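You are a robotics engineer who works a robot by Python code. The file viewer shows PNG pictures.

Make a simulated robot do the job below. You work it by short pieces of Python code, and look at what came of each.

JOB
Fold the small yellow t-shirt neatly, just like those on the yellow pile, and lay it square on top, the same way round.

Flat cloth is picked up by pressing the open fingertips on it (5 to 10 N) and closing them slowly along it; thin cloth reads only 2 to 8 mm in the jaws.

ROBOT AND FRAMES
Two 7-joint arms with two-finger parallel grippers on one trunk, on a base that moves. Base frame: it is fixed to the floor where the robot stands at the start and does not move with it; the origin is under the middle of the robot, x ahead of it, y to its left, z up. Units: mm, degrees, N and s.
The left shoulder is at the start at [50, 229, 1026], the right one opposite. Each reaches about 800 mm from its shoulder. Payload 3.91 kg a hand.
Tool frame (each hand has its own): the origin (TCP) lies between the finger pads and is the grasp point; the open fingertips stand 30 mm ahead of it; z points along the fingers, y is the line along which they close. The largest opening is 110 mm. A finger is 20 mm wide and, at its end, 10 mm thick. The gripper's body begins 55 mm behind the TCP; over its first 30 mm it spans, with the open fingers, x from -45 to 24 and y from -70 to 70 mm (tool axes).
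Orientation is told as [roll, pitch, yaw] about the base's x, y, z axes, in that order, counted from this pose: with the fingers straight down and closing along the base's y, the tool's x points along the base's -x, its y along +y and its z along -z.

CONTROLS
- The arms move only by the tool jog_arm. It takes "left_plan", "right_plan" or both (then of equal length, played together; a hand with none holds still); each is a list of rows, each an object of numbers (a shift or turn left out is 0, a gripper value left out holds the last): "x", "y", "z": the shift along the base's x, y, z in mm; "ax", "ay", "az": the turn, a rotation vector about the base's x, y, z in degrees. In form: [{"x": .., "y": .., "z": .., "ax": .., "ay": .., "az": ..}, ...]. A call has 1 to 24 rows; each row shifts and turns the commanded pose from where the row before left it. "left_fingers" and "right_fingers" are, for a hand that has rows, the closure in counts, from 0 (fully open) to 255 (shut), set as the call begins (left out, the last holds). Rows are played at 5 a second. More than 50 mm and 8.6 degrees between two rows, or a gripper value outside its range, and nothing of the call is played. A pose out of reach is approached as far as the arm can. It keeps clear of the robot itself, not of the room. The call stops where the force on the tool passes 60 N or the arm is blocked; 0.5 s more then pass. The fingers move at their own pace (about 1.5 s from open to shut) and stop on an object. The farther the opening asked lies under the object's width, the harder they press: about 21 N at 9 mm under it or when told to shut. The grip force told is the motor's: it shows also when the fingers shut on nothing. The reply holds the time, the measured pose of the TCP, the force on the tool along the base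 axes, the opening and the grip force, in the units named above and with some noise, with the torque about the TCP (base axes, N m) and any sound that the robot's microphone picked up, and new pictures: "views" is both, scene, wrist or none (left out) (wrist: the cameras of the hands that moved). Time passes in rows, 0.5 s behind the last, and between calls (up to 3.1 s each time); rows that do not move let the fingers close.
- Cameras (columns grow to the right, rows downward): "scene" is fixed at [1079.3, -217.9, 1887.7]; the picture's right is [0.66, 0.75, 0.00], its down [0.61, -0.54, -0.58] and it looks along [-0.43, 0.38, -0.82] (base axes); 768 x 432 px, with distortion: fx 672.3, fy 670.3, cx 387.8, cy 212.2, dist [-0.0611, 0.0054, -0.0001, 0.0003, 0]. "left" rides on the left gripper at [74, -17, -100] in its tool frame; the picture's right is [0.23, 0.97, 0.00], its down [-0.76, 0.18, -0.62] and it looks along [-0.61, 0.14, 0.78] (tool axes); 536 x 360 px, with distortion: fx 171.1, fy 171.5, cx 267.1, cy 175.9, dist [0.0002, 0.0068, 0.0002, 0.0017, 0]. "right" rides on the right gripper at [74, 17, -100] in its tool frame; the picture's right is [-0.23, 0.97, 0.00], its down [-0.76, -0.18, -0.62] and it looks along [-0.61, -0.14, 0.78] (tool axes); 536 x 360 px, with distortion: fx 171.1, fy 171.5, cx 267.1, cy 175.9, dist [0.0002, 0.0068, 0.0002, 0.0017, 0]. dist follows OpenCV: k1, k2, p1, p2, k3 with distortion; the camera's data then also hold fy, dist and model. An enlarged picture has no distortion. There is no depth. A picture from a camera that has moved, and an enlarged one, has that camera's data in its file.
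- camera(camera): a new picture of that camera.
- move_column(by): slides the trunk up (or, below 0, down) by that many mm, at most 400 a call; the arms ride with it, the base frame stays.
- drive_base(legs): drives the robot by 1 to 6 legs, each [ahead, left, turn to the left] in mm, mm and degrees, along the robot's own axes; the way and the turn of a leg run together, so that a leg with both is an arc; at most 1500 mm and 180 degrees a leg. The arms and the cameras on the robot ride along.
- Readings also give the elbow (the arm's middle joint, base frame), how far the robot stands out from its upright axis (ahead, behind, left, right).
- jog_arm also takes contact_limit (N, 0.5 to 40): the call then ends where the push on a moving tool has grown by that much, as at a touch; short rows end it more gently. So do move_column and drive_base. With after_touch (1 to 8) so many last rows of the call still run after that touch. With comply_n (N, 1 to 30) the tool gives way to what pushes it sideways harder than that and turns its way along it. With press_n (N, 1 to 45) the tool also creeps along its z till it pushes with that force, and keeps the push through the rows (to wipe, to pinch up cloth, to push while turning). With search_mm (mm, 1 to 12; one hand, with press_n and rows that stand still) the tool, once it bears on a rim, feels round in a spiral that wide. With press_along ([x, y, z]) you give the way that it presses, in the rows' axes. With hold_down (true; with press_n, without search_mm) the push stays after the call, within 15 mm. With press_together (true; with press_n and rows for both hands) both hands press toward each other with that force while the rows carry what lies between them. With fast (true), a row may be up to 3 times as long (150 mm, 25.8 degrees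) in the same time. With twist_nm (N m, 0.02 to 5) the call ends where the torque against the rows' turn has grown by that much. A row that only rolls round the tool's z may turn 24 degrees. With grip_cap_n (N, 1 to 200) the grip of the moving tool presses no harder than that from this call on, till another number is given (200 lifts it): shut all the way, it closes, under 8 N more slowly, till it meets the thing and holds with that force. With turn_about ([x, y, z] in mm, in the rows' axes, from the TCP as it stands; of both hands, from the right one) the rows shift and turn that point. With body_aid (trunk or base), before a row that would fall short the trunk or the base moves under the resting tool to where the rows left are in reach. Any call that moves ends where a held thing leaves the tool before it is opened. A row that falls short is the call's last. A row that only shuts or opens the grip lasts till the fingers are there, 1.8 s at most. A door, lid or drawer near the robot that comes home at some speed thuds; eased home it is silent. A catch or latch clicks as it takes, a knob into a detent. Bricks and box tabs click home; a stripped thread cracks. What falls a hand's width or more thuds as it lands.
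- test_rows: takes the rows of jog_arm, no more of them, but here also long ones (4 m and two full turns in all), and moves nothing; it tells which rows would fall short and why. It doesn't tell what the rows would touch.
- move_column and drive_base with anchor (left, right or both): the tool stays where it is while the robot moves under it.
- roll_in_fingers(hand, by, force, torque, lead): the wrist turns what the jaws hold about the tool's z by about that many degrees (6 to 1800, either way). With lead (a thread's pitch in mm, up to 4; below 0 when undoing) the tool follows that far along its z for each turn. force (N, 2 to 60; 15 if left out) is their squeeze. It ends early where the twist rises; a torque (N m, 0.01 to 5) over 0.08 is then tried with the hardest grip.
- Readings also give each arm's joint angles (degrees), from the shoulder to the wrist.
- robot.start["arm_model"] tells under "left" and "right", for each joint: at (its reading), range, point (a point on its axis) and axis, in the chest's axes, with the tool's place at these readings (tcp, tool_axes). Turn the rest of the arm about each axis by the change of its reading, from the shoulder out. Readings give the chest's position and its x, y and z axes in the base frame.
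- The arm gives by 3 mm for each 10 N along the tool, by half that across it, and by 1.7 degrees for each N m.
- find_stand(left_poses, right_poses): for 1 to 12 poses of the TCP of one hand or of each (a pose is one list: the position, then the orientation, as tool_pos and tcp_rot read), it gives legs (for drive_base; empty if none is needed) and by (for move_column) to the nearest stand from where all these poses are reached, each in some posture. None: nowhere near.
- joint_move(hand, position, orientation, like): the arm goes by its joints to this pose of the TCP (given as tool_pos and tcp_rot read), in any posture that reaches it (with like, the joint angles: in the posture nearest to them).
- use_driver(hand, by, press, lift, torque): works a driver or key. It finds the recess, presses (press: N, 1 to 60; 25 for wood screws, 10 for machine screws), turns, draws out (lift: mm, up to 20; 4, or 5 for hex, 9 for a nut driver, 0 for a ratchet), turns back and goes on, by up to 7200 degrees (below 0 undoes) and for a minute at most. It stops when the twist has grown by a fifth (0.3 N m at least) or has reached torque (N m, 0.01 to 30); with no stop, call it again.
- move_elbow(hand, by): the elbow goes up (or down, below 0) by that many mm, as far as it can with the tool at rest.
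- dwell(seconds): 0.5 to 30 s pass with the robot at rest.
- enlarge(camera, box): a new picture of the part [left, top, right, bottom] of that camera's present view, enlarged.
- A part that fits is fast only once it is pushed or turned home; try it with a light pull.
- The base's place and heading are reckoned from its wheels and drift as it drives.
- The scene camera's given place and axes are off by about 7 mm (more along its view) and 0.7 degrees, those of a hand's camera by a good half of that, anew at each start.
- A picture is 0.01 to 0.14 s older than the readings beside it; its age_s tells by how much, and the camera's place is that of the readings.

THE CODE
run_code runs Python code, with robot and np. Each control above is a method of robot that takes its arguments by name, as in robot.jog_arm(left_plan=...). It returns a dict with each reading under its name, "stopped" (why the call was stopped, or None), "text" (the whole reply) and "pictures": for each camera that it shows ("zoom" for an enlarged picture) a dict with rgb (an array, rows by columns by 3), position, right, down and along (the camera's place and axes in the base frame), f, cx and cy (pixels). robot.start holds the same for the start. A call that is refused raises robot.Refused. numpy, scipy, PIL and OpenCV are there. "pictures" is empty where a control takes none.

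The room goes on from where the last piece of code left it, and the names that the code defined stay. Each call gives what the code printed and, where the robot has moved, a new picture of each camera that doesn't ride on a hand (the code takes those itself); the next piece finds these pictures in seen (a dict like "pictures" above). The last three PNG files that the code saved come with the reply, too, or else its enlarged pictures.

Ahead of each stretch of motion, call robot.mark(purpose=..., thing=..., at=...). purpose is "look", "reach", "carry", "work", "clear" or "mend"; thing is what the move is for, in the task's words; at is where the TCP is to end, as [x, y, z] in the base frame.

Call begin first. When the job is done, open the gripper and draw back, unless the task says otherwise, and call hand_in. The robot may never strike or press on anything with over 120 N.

Request:
begin()

```text
The code runs in /workdir/runs/start0.
clock: 0.0
left_tool_pos: [409.2, 308.4, 1145.1]
left_tcp_rot: [0.2, -0.2, 0.0]
left_ft_force: [0.0, 0.0, 0.0]
left_wrist_torque: [0.0, 0.0, 0.0]
left_finger_gap: 110.0
left_grip_force: 0.0
left_joint angles: [-18.7, 139.4, 40.6, 84.0, 135.7, -103.3, 25.7]
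left_elbow: [143.0, 421.0, 1251.8]
right_tool_pos: [473.0, -76.5, 1077.6]
right_tcp_rot: [-0.1, -0.1, -0.4]
right_ft_force: [0.0, 0.0, 0.0]
right_wrist_torque: [0.0, 0.0, 0.0]
right_finger_gap: 110.0
right_grip_force: 0.1
right_joint angles: [129.7, 17.7, -106.0, 74.3, -53.4, 98.1, -125.8]
right_elbow: [284.9, -305.0, 1214.0]
trunk travel left (down, up): [-246.0, 257.0]
robot x, y, heading: [1.5, -3.9, -0.0]
stands out: [520.0, 300.0, 500.0, 370.0]
chest position: [0.0, 0.1, 1025.6]
chest axes: [[1.0, 0.0, 0.0], [0.0, 1.0, 0.0], [0.0, 0.0, 1.0]]
at 0 s; pictures: scene
```

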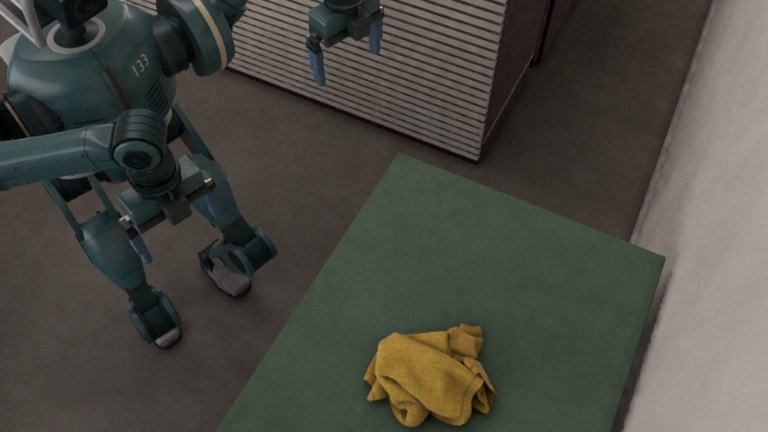

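```python
from PIL import Image
import cv2
print(robot.start.keys())
for k,v in robot.start.items():
    if k not in ('pictures','text'): print(k, v)
def save(p,name,s=1):
    im=Image.fromarray(p['rgb'] if isinstance(p,dict) else p)
    if s!=1: im=im.resize((int(im.width*s),int(im.height*s)),Image.LANCZOS)
    im.save(name)
L=robot.camera(camera='left')['pictures']['left']
R=robot.camera(camera='right')['pictures']['right']
save(L,'l.png',2);save(R,'r.png',2)
S=robot.camera(camera='scene')['pictures']['scene']
save(S,'s.png',2)
for p in (L,R,S): print({k:v for k,v in p.items() if k!='rgb'})
```

```text
dict_keys(['stopped', 'text', 'clock', 'left_tool_pos', 'left_tcp_rot', 'left_ft_force', 'left_wrist_torque', 'left_finger_gap', 'left_grip_force', 'left_joint angles', 'left_elbow', 'right_tool_pos', 'right_tcp_rot', 'right_ft_force', 'right_wrist_torque', 'right_finger_gap', 'right_grip_force', 'right_joint angles', 'right_elbow', 'trunk travel left (down, up)', 'robot x, y, heading', 'stands out', 'chest position', 'chest axes', 'pictures', 'arm_model'])
stopped None
clock 0.0
left_tool_pos [409.2, 308.4, 1145.1]
left_tcp_rot [0.2, -0.2, 0.0]
left_ft_force [0.0, 0.0, 0.0]
left_wrist_torque [0.0, 0.0, 0.0]
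left_finger_gap 110.0
left_grip_force 0.0
left_joint angles [-18.7, 139.4, 40.6, 84.0, 135.7, -103.3, 25.7]
left_elbow [143.0, 421.0, 1251.8]
right_tool_pos [473.0, -76.5, 1077.6]
right_tcp_rot [-0.1, -0.1, -0.4]
right_ft_force [0.0, 0.0, 0.0]
right_wrist_torque [0.0, 0.0, 0.0]
right_finger_gap 110.0
right_grip_force 0.1
right_joint angles [129.7, 17.7, -106.0, 74.3, -53.4, 98.1, -125.8]
right_elbow [284.9, -305.0, 1214.0]
trunk travel left (down, up) [-246.0, 257.0]
robot x, y, heading [1.5, -3.9, -0.0]
stands out [520.0, 300.0, 500.0, 370.0]
chest position [0.0, 0.1, 1025.6]
chest axes [[1.0, 0.0, 0.0], [0.0, 1.0, 0.0], [0.0, 0.0, 1.0]]
arm_model {'left': {'at': [-18.73, 139.45, 40.58, 83.98, 135.67, -103.31, 25.74], 'range': [[-66.0, 170.0], [-23.0, 147.0], [-147.0, 147.0], [2.0, 144.0], [-164.0, 164.0], [-115.0, 115.0], [-172.0, 172.0]], 'point': [[50.0, 164.6, 0.0], [50.0, 229.0, 0.0], [72.7, 289.5, 66.9], [142.7, 420.7, 226.2], [229.9, 394.0, 262.4], [408.6, 307.6, 309.5], [408.8, 307.8, 254.5]], 'axis': [[0.0, -1.0, 0.0], [0.947, 0.0, -0.3211], [-0.244, -0.6502, -0.7196], [0.4574, 0.5771, -0.6765], [-0.876, 0.4233, -0.2311], [-0.4341, -0.9008, -0.0047], [-0.0029, -0.0038, 1.0]], 'slides': [False, False, False, False, False, False, False], 'tcp': [409.1, 308.3, 119.5], 'tool_axes': [[-1.0, -0.0002, -0.0029], [-0.0002, 1.0, 0.0038], [0.0029, 0.0038, -1.0]]}, 'right': {'at': [129.66, 17.7, -106.02, 74.25, -53.4, 98.09, -125.84], 'range': [[-66.0, 170.0], [-23.0, 147.0], [-147.0, 147.0], [2.0, 144.0], [-164.0, 164.0], [-115.0, 115.0], [-172.0, 172.0]], 'point': [[50.0, -164.6, 0.0], [50.0, -229.0, 0.0], [118.2, -257.3, 56.5], [285.4, -305.0, 188.0], [353.5, -239.1, 213.3], [472.8, -76.1, 241.9], [472.9, -76.2, 186.9]], 'axis': [[0.0, -1.0, 0.0], [0.6383, 0.0, -0.7698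], [0.7334, -0.3041, 0.608], [-0.5489, 0.2628, 0.7935], [0.5851, 0.7988, 0.1402], [-0.8065, 0.5912, -0.0024], [0.0016, -0.0018, -1.0]], 'slides': [False, False, False, False, False, False, False], 'tcp': [473.1, -76.5, 51.9], 'tool_axes': [[-1.0, 0.007, -0.0016], [0.007, 1.0, -0.0018], [0.0016, -0.0018, -1.0]]}}
{'position': array([ 335.4,  290.8, 1245.4]), 'right': array([-0.2272,  0.9738,  0.0032]), 'down': array([0.7595, 0.175 , 0.6265]), 'along': array([ 0.6095,  0.1447, -0.7795]), 'f': 171.1, 'cx': 267.1, 'cy': 175.9, 'fy': 171.5, 'dist': array([0.0002, 0.0068, 0.0002, 0.0017, 0.    ]), 'model': 'radial', 'age_s': 0.095}
{'position': array([ 399. ,  -59.4, 1176.8]), 'right': array([ 0.2342,  0.9722, -0.0011]), 'down': array([ 0.7589, -0.1821,  0.6252]), 'along': array([ 0.6077, -0.1472, -0.7804]), 'f': 171.1, 'cx': 267.1, 'cy': 175.9, 'fy': 171.5, 'dist': array([0.0002, 0.0068, 0.0002, 0.0017, 0.    ]), 'model': 'radial', 'age_s': 0.092}
{'position': array([1079.3, -217.9, 1887.7]), 'right': array([0.6643, 0.7474, 0.    ]), 'down': array([ 0.6099, -0.5421, -0.5781]), 'along': array([-0.4321,  0.384 , -0.816 ]), 'f': 672.3, 'cx': 387.8, 'cy': 212.2, 'fy': 670.3, 'dist': array([-0.0611,  0.0054, -0.0001,  0.0003,  0.    ]), 'model': 'radial', 'age_s': 0.107}
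at 0 s; pictures: l.png, r.png, s.png
```

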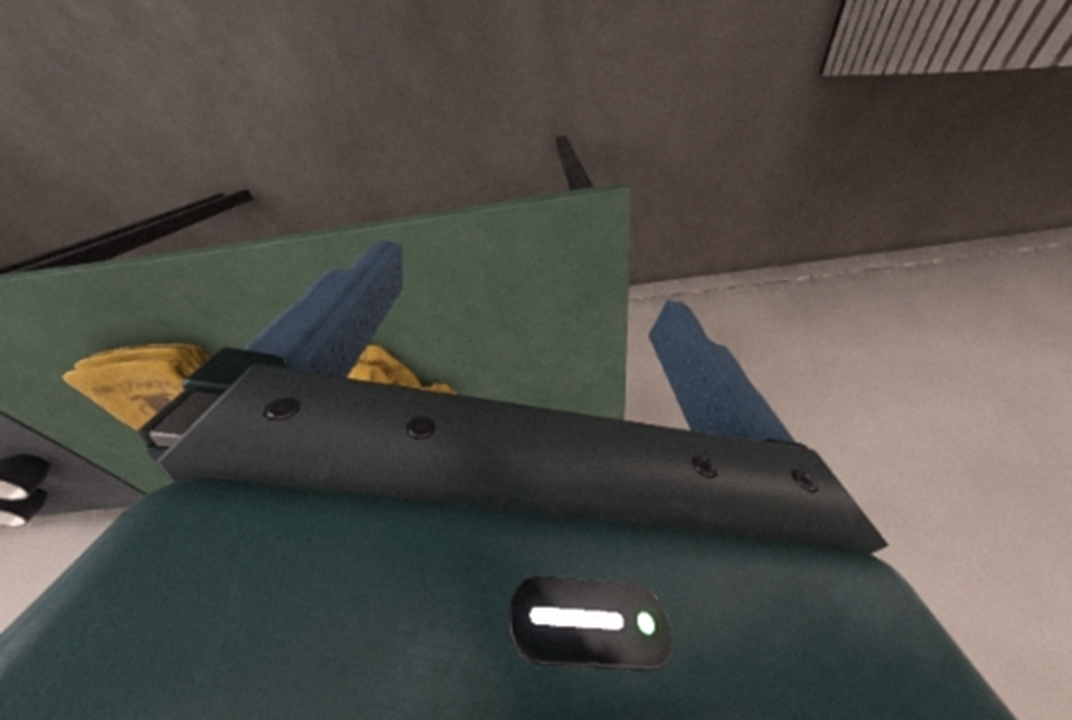

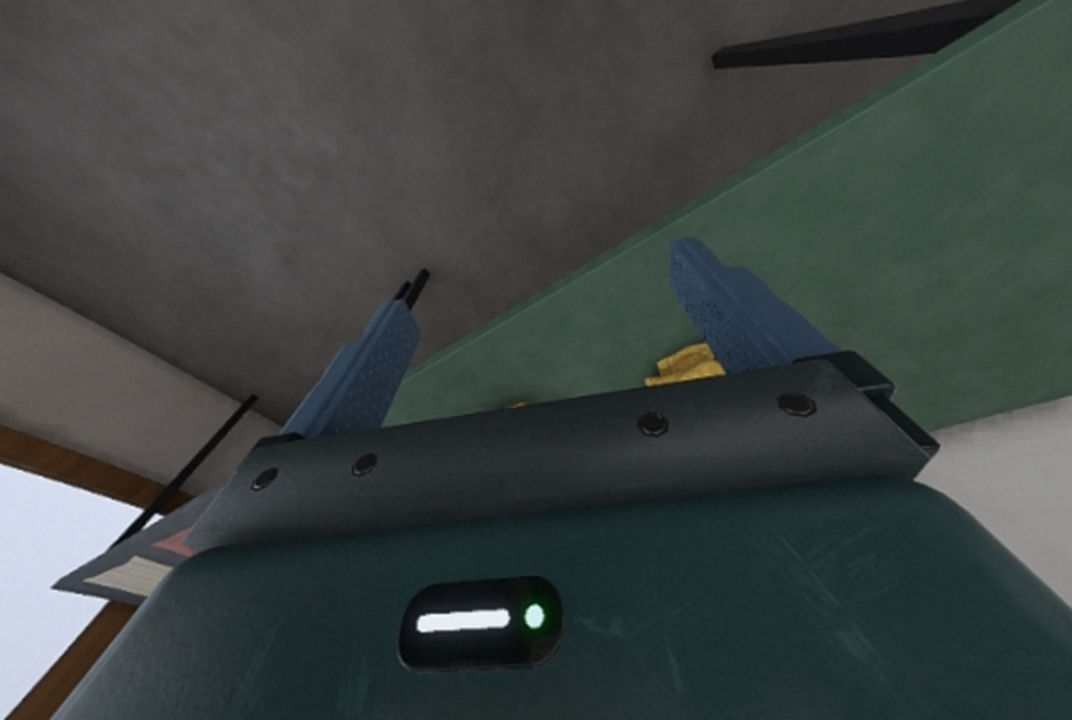

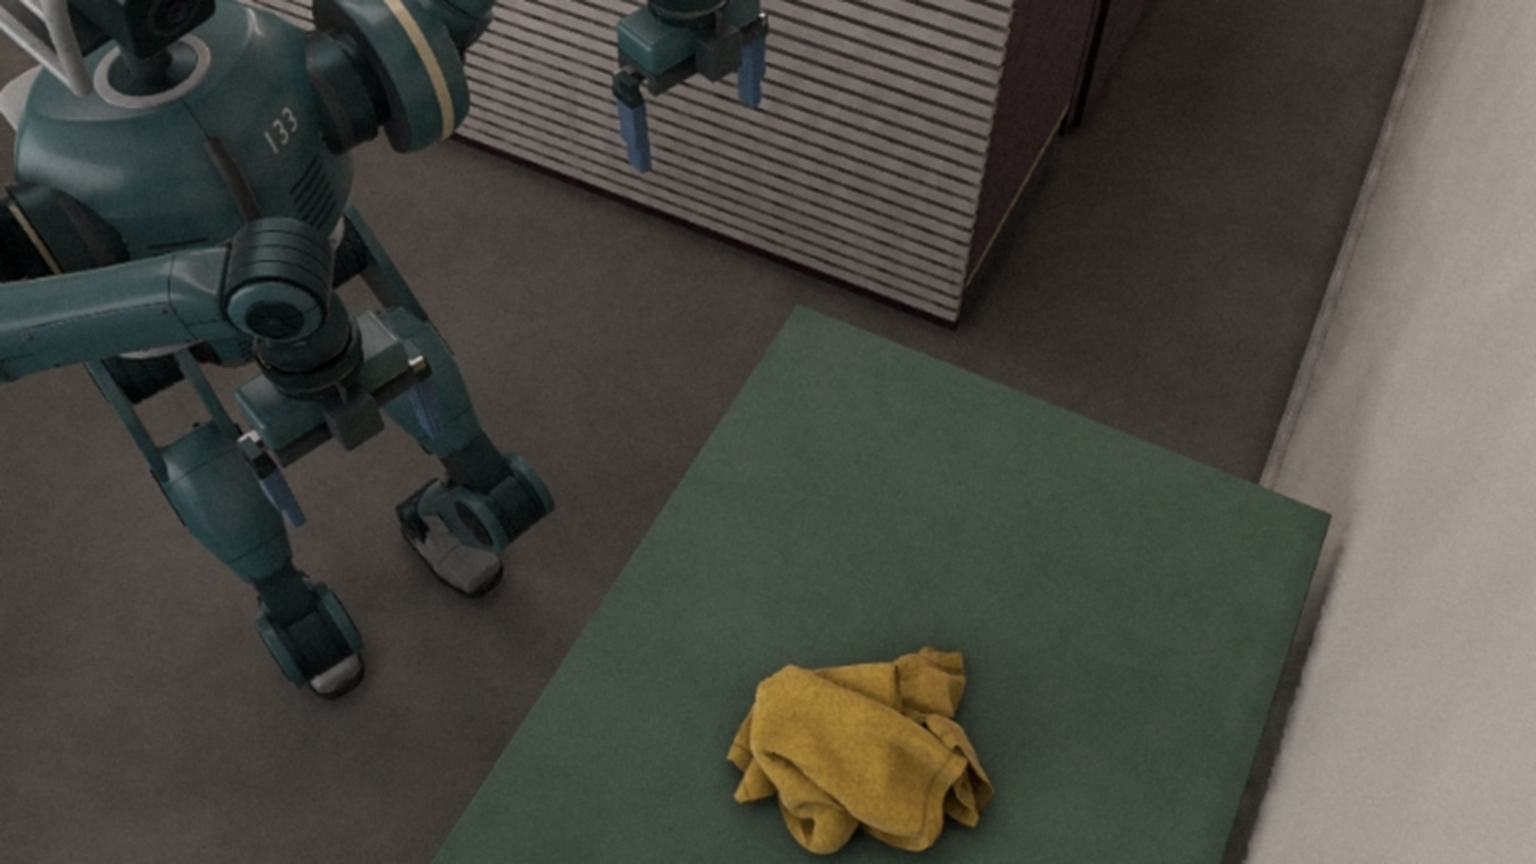

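```python
def K(p):
    return np.array([[p['f'],0,p['cx']],[0,p.get('fy',p['f']),p['cy']],[0,0,1.]])
def D(p): return np.array(p.get('dist',np.zeros(5)),float)
def Rm(p): return np.array([p['right'],p['down'],p['along']],float)
def ray(p,u,v):
    q=cv2.undistortPoints(np.array([[[u,v]]],float),K(p),D(p))[0,0]
    d=Rm(p).T@np.array([q[0],q[1],1.]); return np.array(p['position'],float),d/np.linalg.norm(d)
def onz(p,u,v,z):
    o,d=ray(p,u,v); return o+d*(z-o[2])/d[2]
def proj(p,P):
    P=np.atleast_2d(np.array(P,float)); c=(P-np.array(p['position']))@Rm(p).T
    z=np.where(c[:,2]>1,c[:,2],np.nan)
    x=c[:,0]/z;y=c[:,1]/z;k1,k2,p1,p2,k3=D(p);r2=x*x+y*y
    f=1+k1*r2+k2*r2**2+k3*r2**3
    xd=x*f+2*p1*x*y+p2*(r2+2*x*x);yd=y*f+p1*(r2+2*y*y)+2*p2*x*y
    k=K(p); return np.stack([k[0,0]*xd+k[0,2],k[1,1]*yd+k[1,2]],1)
def tri(*obs):
    A=np.zeros((3,3));b=np.zeros(3);rs=[]
    for p,u,v in obs:
        o,d=ray(p,u,v);M=np.eye(3)-np.outer(d,d);A+=M;b+=M@o;rs.append((o,M))
    X=np.linalg.solve(A,b);return X,[np.linalg.norm(M@(X-o)) for o,M in rs]
print(tri((S,398.5,153),(L,315,93)))
for z in (700,750,800):
    print(z,onz(S,398.5,153,z),onz(S,665,257.5,z),onz(S,217,431,z),onz(S,613,431,z),onz(S,430,380,z),onz(L,65,190,z))
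z1=robot.enlarge(camera='left',box=[0,140,140,240])['pictures']['zoom']
z2=robot.enlarge(camera='scene',box=[340,305,520,432])['pictures']['zoom']
print({k:v for k,v in z1.items() if k!='rgb'},z1['rgb'].shape)
save(z1,'a.png');save(z2,'b.png')
```

```text
(array([406.11597496, 419.22594558, 803.30495527]), [np.float64(7.365601594519468), np.float64(7.365601594519631)])
700 [341.11877129 471.19104389 700.        ] [921.49367077 696.10909978 700.        ] [ 605.66678141 -202.40290129  700.        ] [1073.59687854  322.53362895  700.        ] [786.57093147 146.3520211  700.        ] [1033.60069744 -441.21853978  700.        ]
750 [372.19485231 442.18156996 750.        ] [928.13702891 657.63098663 750.        ] [ 625.60587456 -203.05530083  750.        ] [1073.83696953  299.78236058  750.        ] [798.89429042 131.01767652 750.        ] [ 969.59256603 -374.11012946  750.        ]
800 [403.27093334 413.17209602 800.        ] [934.78038705 619.15287348 800.        ] [ 645.5449677  -203.70770037  800.        ] [1074.07706052  277.0310922   800.        ] [811.21764937 115.68333194 800.        ] [ 905.58443461 -307.00171914  800.        ]
{'position': array([ 335.4,  290.8, 1245.4]), 'right': array([-0.2272,  0.9738,  0.0032]), 'down': array([0.7595, 0.175 , 0.6265]), 'along': array([ 0.6095,  0.1447, -0.7795]), 'f': 613.2, 'cx': 960.8, 'cy': 128.3, 'age_s': 0.095} (357, 536, 3)
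at 0 s; pictures: a.png, b.png
```

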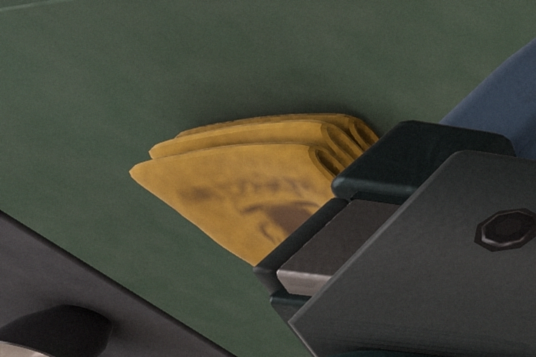

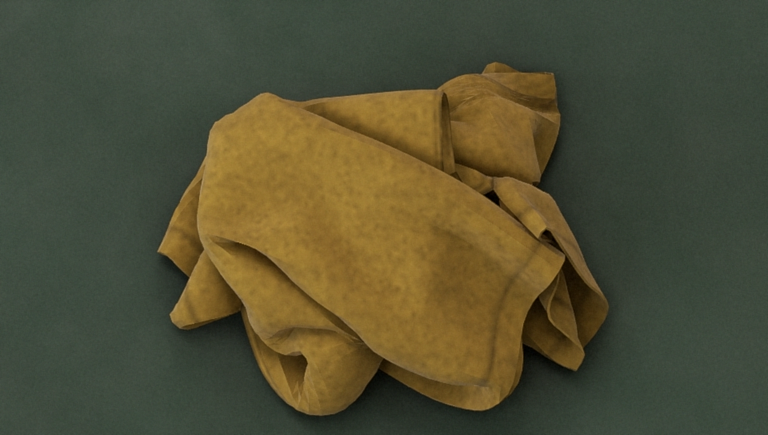

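```python
TH=np.radians(21.3)
U=np.array([np.cos(TH),np.sin(TH),0]);V=np.array([-np.sin(TH),np.cos(TH),0]);Z=np.array([0,0,1.])
def T2B(u,v,z): return U*u+V*v+Z*z
def B2T(P): P=np.array(P,float); return np.array([P@U,P@V,P[2]])
def ortho(p,z,ur,vr,res=1.0,grid=50,col=(255,255,255)):
    # picture: up = +u, left = +v
    us=np.arange(ur[1],ur[0],-res);vs=np.arange(vr[1],vr[0],-res)
    uu,vv=np.meshgrid(us,vs,indexing='ij')
    P=uu.reshape(-1,1)*U+vv.reshape(-1,1)*V+Z*z
    q=np.nan_to_num(proj(p,P),nan=-100).reshape(len(us),len(vs),2).astype(np.float32)
    im=cv2.remap(np.ascontiguousarray(p['rgb']),q[...,0],q[...,1],cv2.INTER_CUBIC)
    if grid:
        ov=im.copy()
        for u in range(int(np.ceil(ur[0]/grid)*grid),int(ur[1])+1,grid):
            y=int(round((ur[1]-u)/res));cv2.line(ov,(0,y),(im.shape[1],y),col,1)
        for v in range(int(np.ceil(vr[0]/grid)*grid),int(vr[1])+1,grid):
            x=int(round((vr[1]-v)/res));cv2.line(ov,(x,0),(x,im.shape[0]),col,1)
        im=cv2.addWeighted(ov,0.22,im,0.78,0)
        for u in range(int(np.ceil(ur[0]/grid)*grid),int(ur[1])+1,grid):
            y=int(round((ur[1]-u)/res));cv2.putText(im,str(u),(2,y-2),0,0.38,col,1,cv2.LINE_AA)
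        for v in range(int(np.ceil(vr[0]/grid)*grid),int(vr[1])+1,grid):
            x=int(round((vr[1]-v)/res));cv2.putText(im,str(v),(x+2,im.shape[0]-4),0,0.38,col,1,cv2.LINE_AA)
    return im
save(ortho(S,800,(450,1150),(-900,350),1.2),'a.png')
save(ortho(L,800,(450,1150),(-900,350),1.2),'b.png')
save(ortho(R,800,(450,1150),(-900,350),1.2),'c.png')
print(onz(S,170,347,0),onz(S,240,297,0),onz(S,175,92,1026))
```

```text
[  16.40310746 -158.11291311    0.        ] [ 15.42125696 100.73148754   0.        ] [ 165.58303887   76.93902206 1026.        ]
at 0 s; pictures: a.png, b.png, c.png
```

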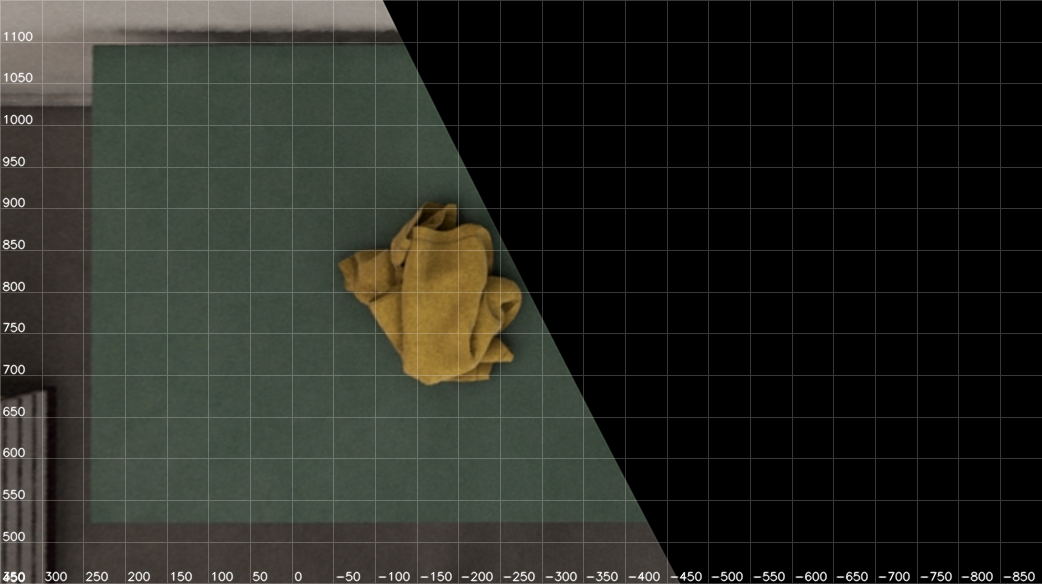

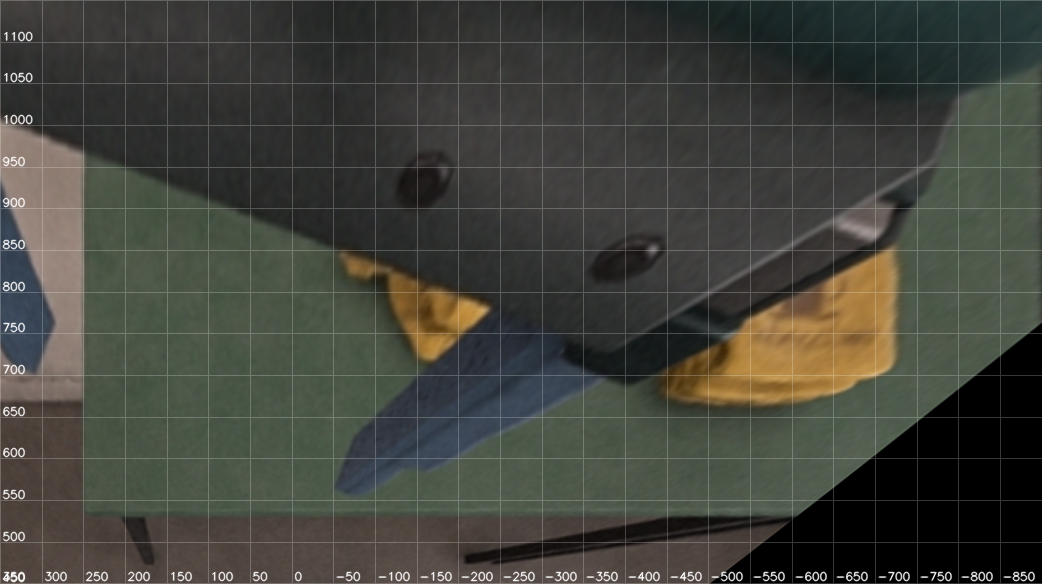

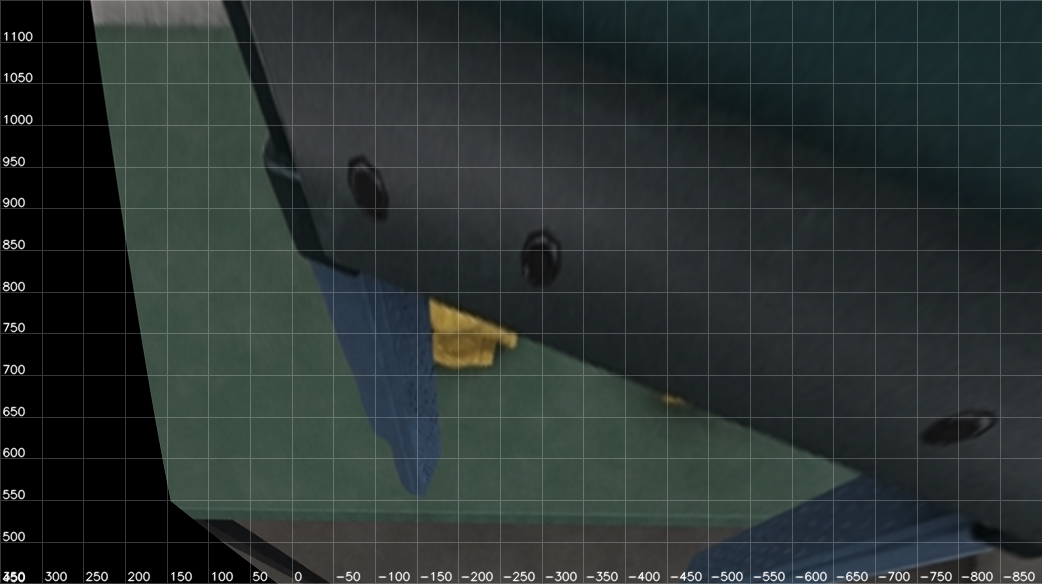

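```python
for p,u,v in ((L,280,69),(L,125,98),(R,357,31),(R,213,136)):
    print(B2T(onz(p,u,v,0)).round())
import inspect
print([m for m in dir(robot) if not m.startswith('_')])
print(robot.start['text'])
z=robot.enlarge(camera='scene',box=[0,0,384,360])['pictures']['zoom'];save(z,'a.png',1.5)
z=robot.enlarge(camera='scene',box=[355,318,505,432])['pictures']['zoom'];save(z,'b.png',2);print(z['rgb'].shape)
```

```text
[579. 210.   0.]
[ 597. -852.    0.]
[596. 198.   0.]
[ 582. -854.    0.]
['Refused', 'start']
clock: 0.0
left_tool_pos: [409.2, 308.4, 1145.1]
left_tcp_rot: [0.2, -0.2, 0.0]
left_ft_force: [0.0, 0.0, 0.0]
left_wrist_torque: [0.0, 0.0, 0.0]
left_finger_gap: 110.0
left_grip_force: 0.0
left_joint angles: [-18.7, 139.4, 40.6, 84.0, 135.7, -103.3, 25.7]
left_elbow: [143.0, 421.0, 1251.8]
right_tool_pos: [473.0, -76.5, 1077.6]
right_tcp_rot: [-0.1, -0.1, -0.4]
right_ft_force: [0.0, 0.0, 0.0]
right_wrist_torque: [0.0, 0.0, 0.0]
right_finger_gap: 110.0
right_grip_force: 0.1
right_joint angles: [129.7, 17.7, -106.0, 74.3, -53.4, 98.1, -125.8]
right_elbow: [284.9, -305.0, 1214.0]
trunk travel left (down, up): [-246.0, 257.0]
robot x, y, heading: [1.5, -3.9, -0.0]
stands out: [520.0, 300.0, 500.0, 370.0]
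chest position: [0.0, 0.1, 1025.6]
chest axes: [[1.0, 0.0, 0.0], [0.0, 1.0, 0.0], [0.0, 0.0, 1.0]]
(435, 768, 3)
at 0 s; pictures: a.png, b.png
```

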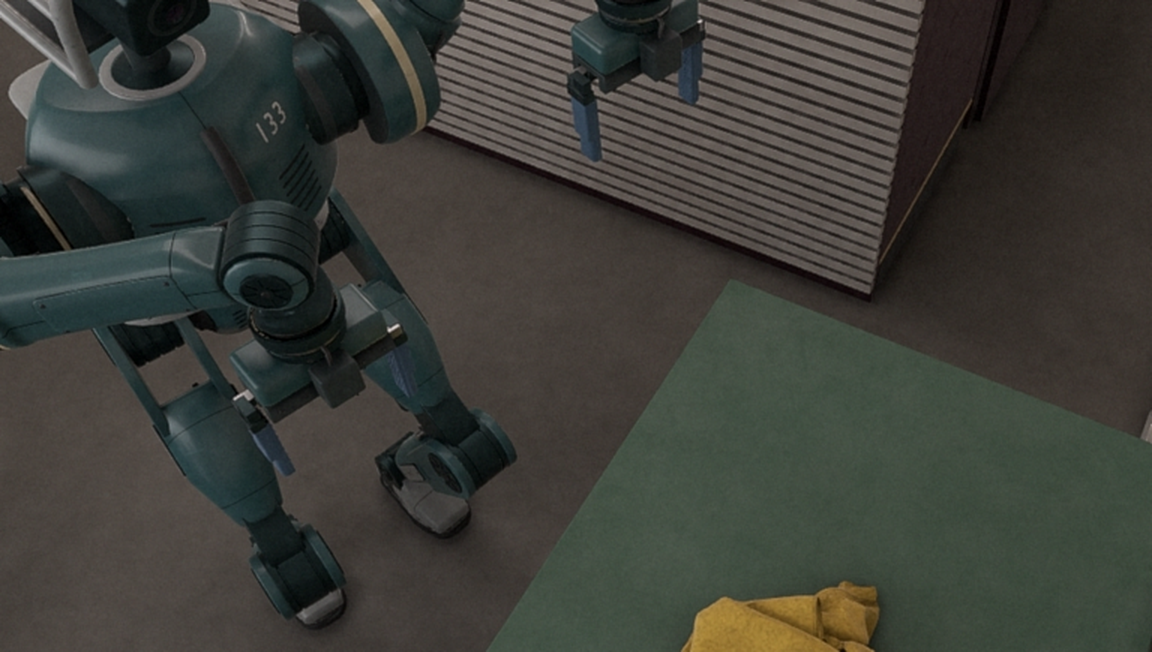

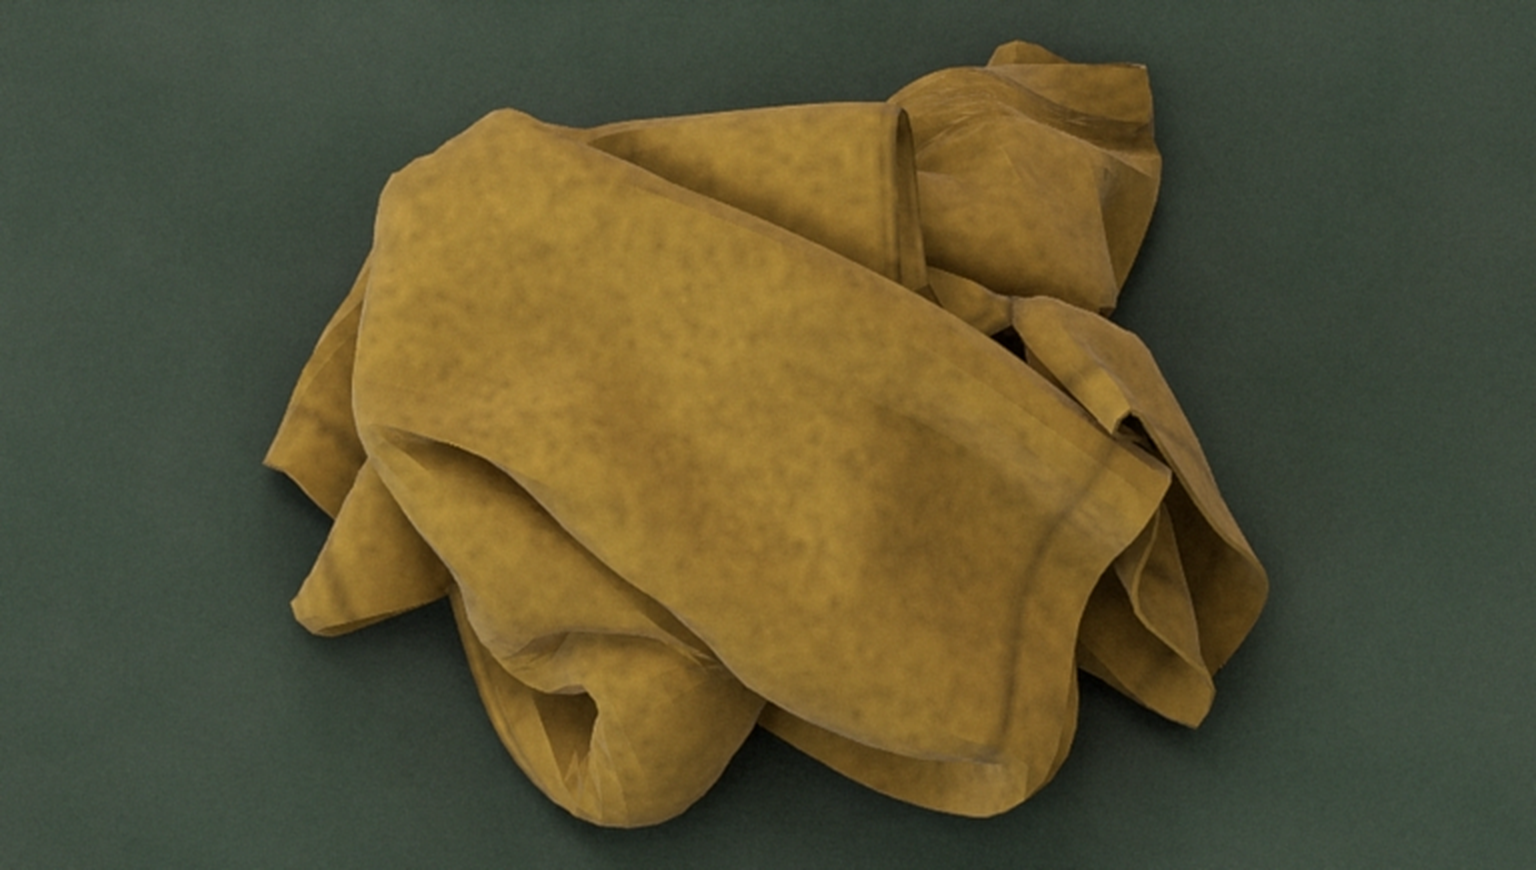

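```python
from scipy.spatial.transform import Rotation as Rot
st=dict(robot.start)
def upd(r):
    for k,v in r.items():
        if k not in('pictures','text'): st[k]=v
    return r
def show(r=None):
    if r is not None: print('stopped:',r['stopped'],'t',r.get('clock'), {k:v for k,v in r.items() if 'sound' in k or 'hear' in k})
    for h in('left','right'):
        print(h,'T',B2T(st[h+'_tool_pos']).round(1),'rot',st[h+'_tcp_rot'],'F',st[h+'_ft_force'],'gap',st[h+'_finger_gap'],'gf',st[h+'_grip_force'],'elb',B2T(st[h+'_elbow']).round(),'q',np.round(st[h+'_joint angles']))
def arcleg(target_xy,target_head):
    x,y,h=st['robot x, y, heading'];h=np.radians(h);th=np.radians(target_head)-h
    d=np.array(target_xy)-[x,y];d=np.array([[np.cos(h),np.sin(h)],[-np.sin(h),np.cos(h)]])@d
    if abs(th)>1e-4:
        M=np.array([[np.sin(th),-(1-np.cos(th))],[1-np.cos(th),np.sin(th)]])/th;d=np.linalg.solve(M,d)
    return [float(d[0]),float(d[1]),float(np.degrees(th))]
leg=arcleg(T2B(300,-80,0)[:2],21.3);print(leg)
robot.mark(purpose='reach',thing='small yellow t-shirt',at=list(map(float,T2B(773,-156,1228))))
r=upd(robot.drive_base(legs=[leg]));print(r['text'])
r=upd(robot.move_column(by=150));print(r['text']);show(r)
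L=robot.camera(camera='left')['pictures']['left'];R=robot.camera(camera='right')['pictures']['right']
save(L,'l.png',2);save(R,'r.png',2)
```

```text
[310.64941144904975, -19.17945840883922, 21.3]
clock: 2.3
left_tool_pos: [573.8, 472.2, 1144.9]
left_tcp_rot: [0.2, -0.2, 21.1]
left_ft_force: [0.1, -0.1, 0.0]
left_wrist_torque: [0.01, 0.02, 0.0]
left_finger_gap: 110.0
left_grip_force: 0.1
left_joint angles: [-18.7, 139.5, 40.6, 84.0, 135.7, -103.3, 25.7]
left_elbow: [285.2, 481.0, 1252.1]
right_tool_pos: [771.7, 136.4, 1077.5]
right_tcp_rot: [-0.1, -0.1, 20.7]
right_ft_force: [0.0, 0.0, 0.2]
right_wrist_torque: [0.0, 0.01, 0.0]
right_finger_gap: 110.0
right_grip_force: 0.1
right_joint angles: [129.7, 17.7, -106.0, 74.3, -53.4, 98.1, -125.8]
right_elbow: [678.9, -144.9, 1214.2]
trunk travel left (down, up): [-246.0, 257.0]
robot x, y, heading: [303.7, 34.2, 21.1]
stands out: [520.0, 300.0, 500.0, 370.0]
chest position: [303.0, 37.1, 1025.6]
chest axes: [[0.933, 0.36, -0.0002], [-0.36, 0.933, -0.0001], [0.0002, 0.0001, 1.0]]
clock: 4.8
left_tool_pos: [574.2, 472.8, 1294.2]
left_tcp_rot: [0.2, -0.1, 21.1]
left_ft_force: [-0.1, 0.0, 0.1]
left_wrist_torque: [-0.01, -0.02, 0.0]
left_finger_gap: 110.0
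left_grip_force: 0.0
left_joint angles: [-18.7, 139.4, 40.5, 84.1, 135.6, -103.2, 25.8]
left_elbow: [285.0, 481.0, 1401.9]
right_tool_pos: [772.5, 136.5, 1226.5]
right_tcp_rot: [-0.1, -0.1, 20.7]
right_ft_force: [-0.1, 0.2, -0.1]
right_wrist_torque: [-0.03, -0.02, 0.0]
right_finger_gap: 110.0
right_grip_force: 0.0
right_joint angles: [129.5, 17.8, -105.9, 74.4, -53.5, 98.1, -125.7]
right_elbow: [679.8, -144.9, 1362.8]
trunk travel left (down, up): [-396.0, 107.0]
robot x, y, heading: [302.4, 40.6, 21.1]
stands out: [520.0, 300.0, 500.0, 370.0]
chest position: [303.4, 37.6, 1175.6]
chest axes: [[0.9329, 0.3602, -0.0002], [-0.3602, 0.9329, 0.0], [0.0002, 0.0001, 1.0]]
stopped: None t 4.8 {}
left T [ 706.7  231.9 1294.2] rot [0.2, -0.1, 21.1] F [-0.1, 0.0, 0.1] gap 110.0 gf 0.0 elb [ 440.  345. 1402.] q [ -19.  139.   40.   84.  136. -103.   26.]
right T [ 769.3 -153.4 1226.5] rot [-0.1, -0.1, 20.7] F [-0.1, 0.2, -0.1] gap 110.0 gf 0.0 elb [ 581. -382. 1363.] q [ 130.   18. -106.   74.  -54.   98. -126.]
at 5 s; pictures: scene, l.png, r.png
```

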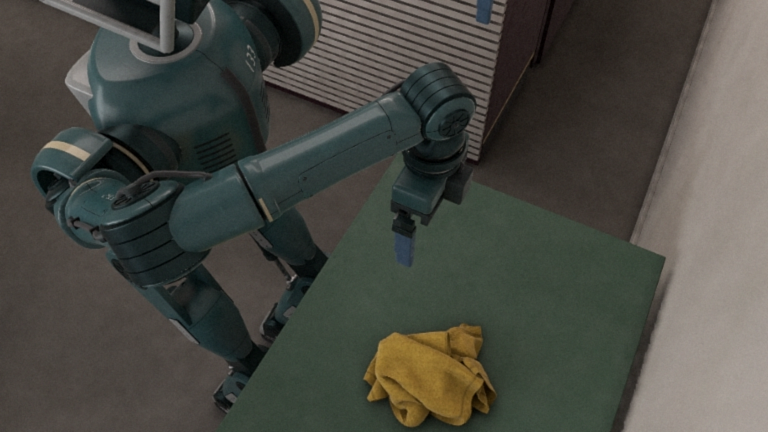

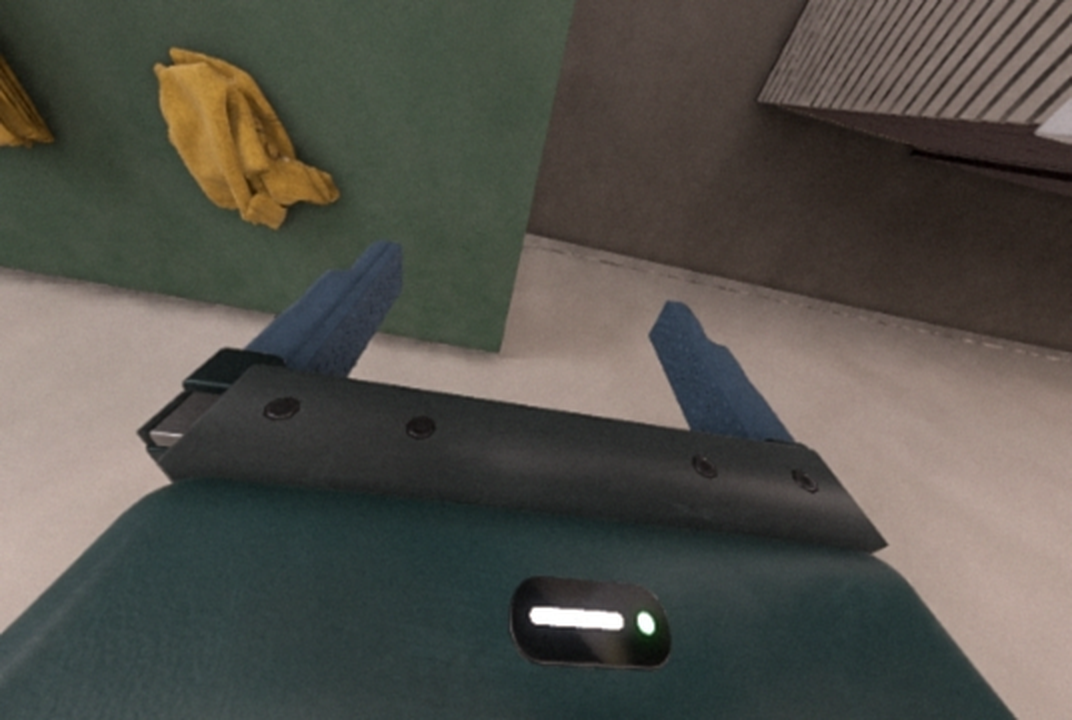

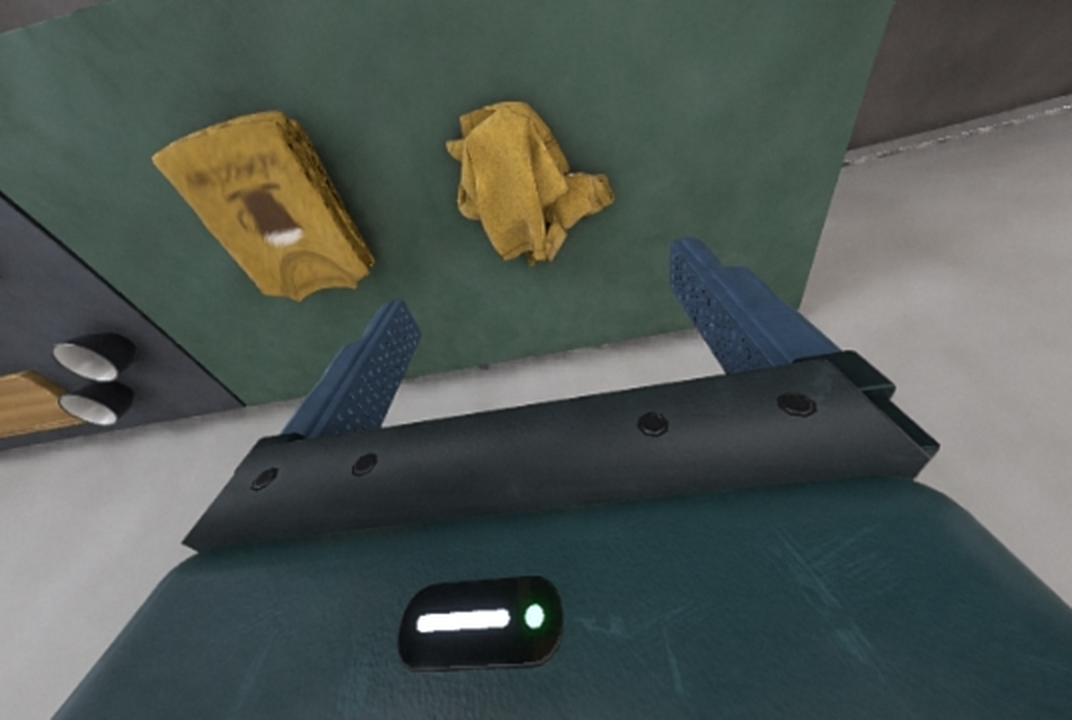

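```python
def zoom(cam,box): return robot.enlarge(camera=cam,box=[int(round(b)) for b in box])['pictures']['zoom']
zp=zoom('right',[55,48,215,156]);save(np.rot90(zp['rgb'],2),'a.png',2.5)
zp2=zoom('right',[115,50,205,110]);zp3=zoom('right',[115,95,205,155])
save(np.rot90(np.vstack([zp2['rgb'],zp3['rgb']]),2),'b.png',2)
save(ortho(zp,830,(620,1020),(-750,-350),0.4),'c.png')
R0=R;L0=L;S0=S;ZP0=zp
```

```text
at 5 s; pictures: a.png, b.png, c.png
```

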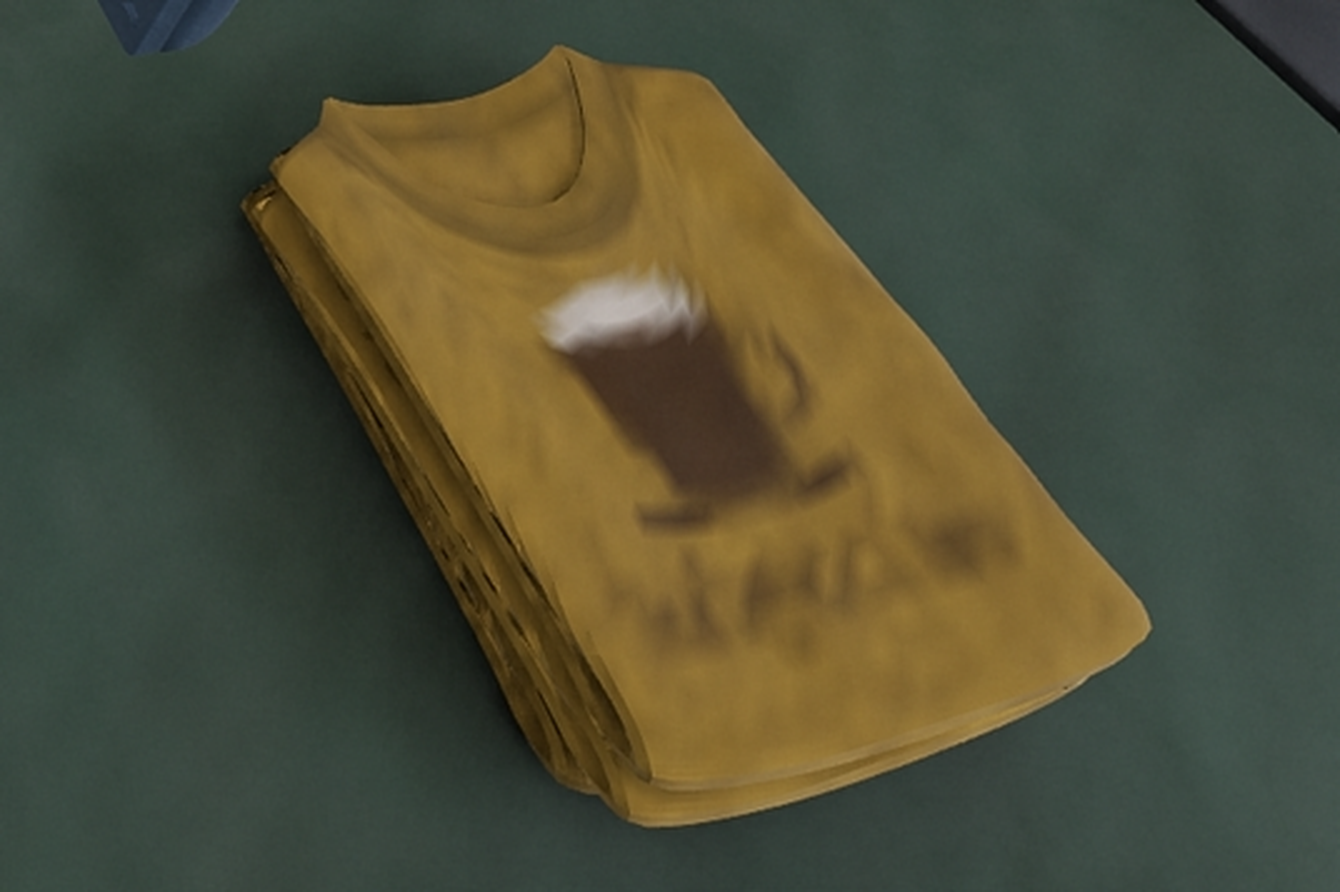

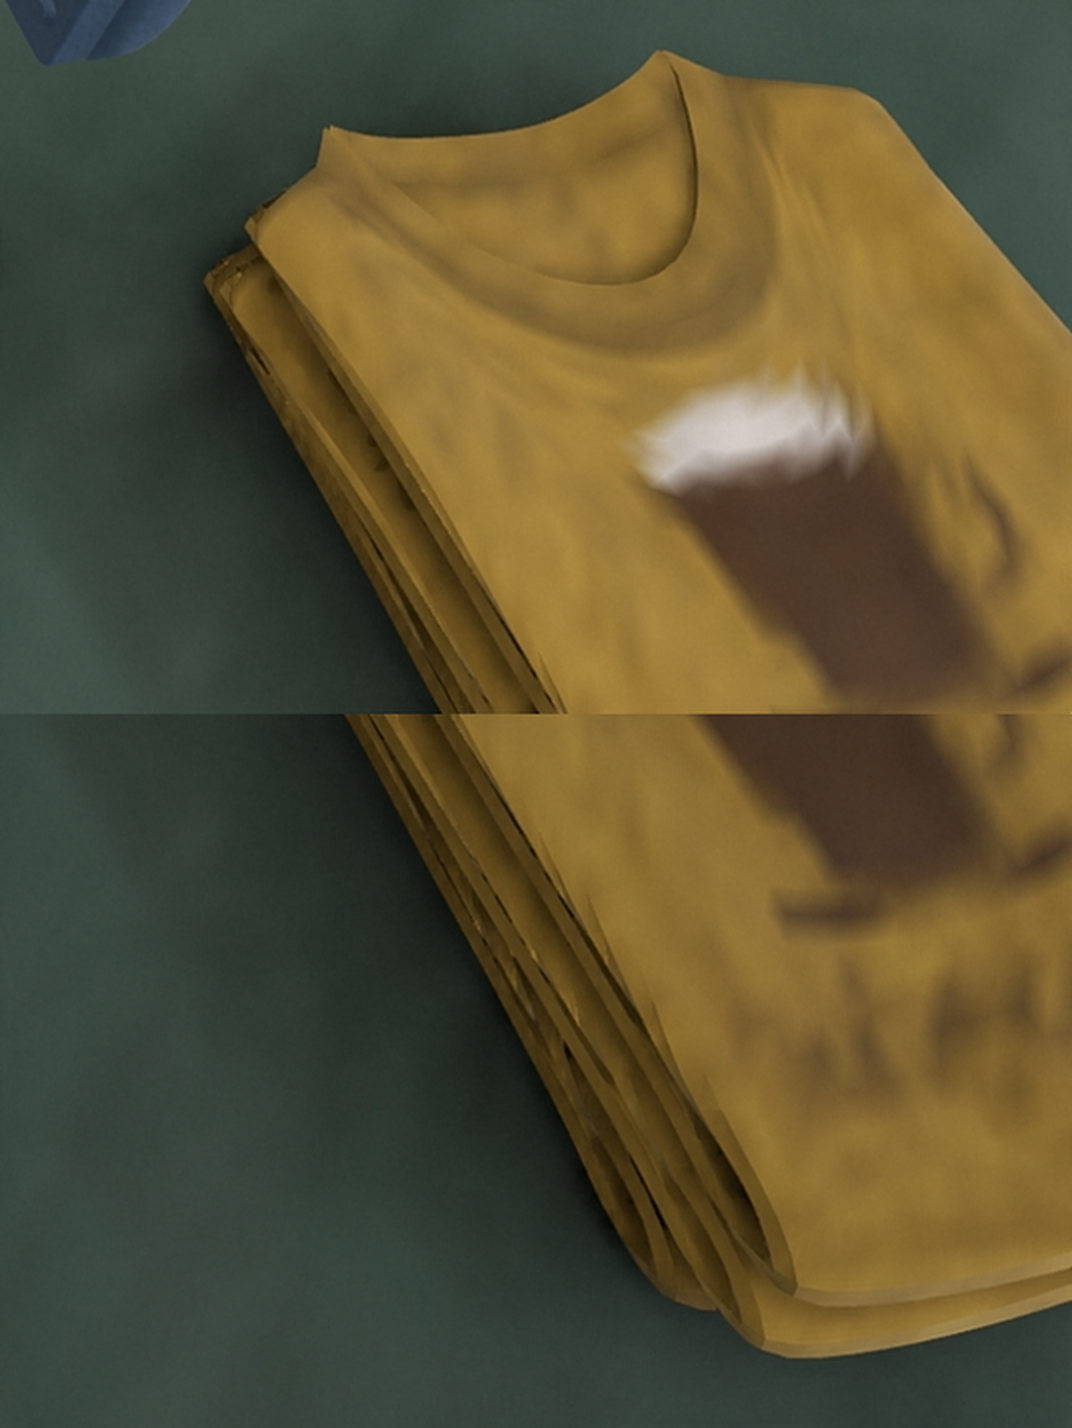

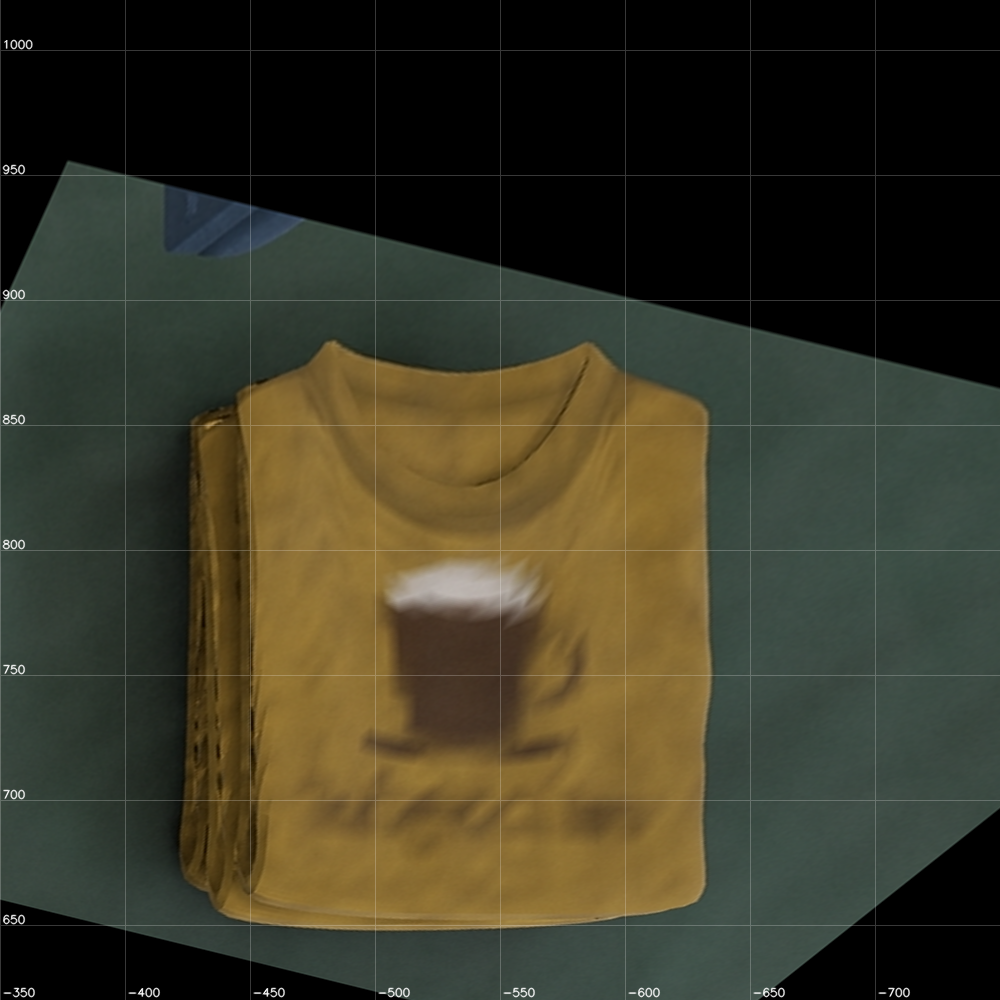

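```python
zr=zoom('right',[195,42,335,136]);save(np.rot90(zr['rgb'],2),'a.png',2.5)
zl=zoom('left',[50,18,200,119]);save(np.rot90(zl['rgb'],2),'b.png',2.5)
zs=zoom('scene',[340,318,540,432])
save(np.hstack([ortho(zr,810,(660,940),(-310,-30),0.35),ortho(zs,810,(660,940),(-310,-30),0.35)]),'c.png')
```

```text
at 5 s; pictures: a.png, b.png, c.png
```

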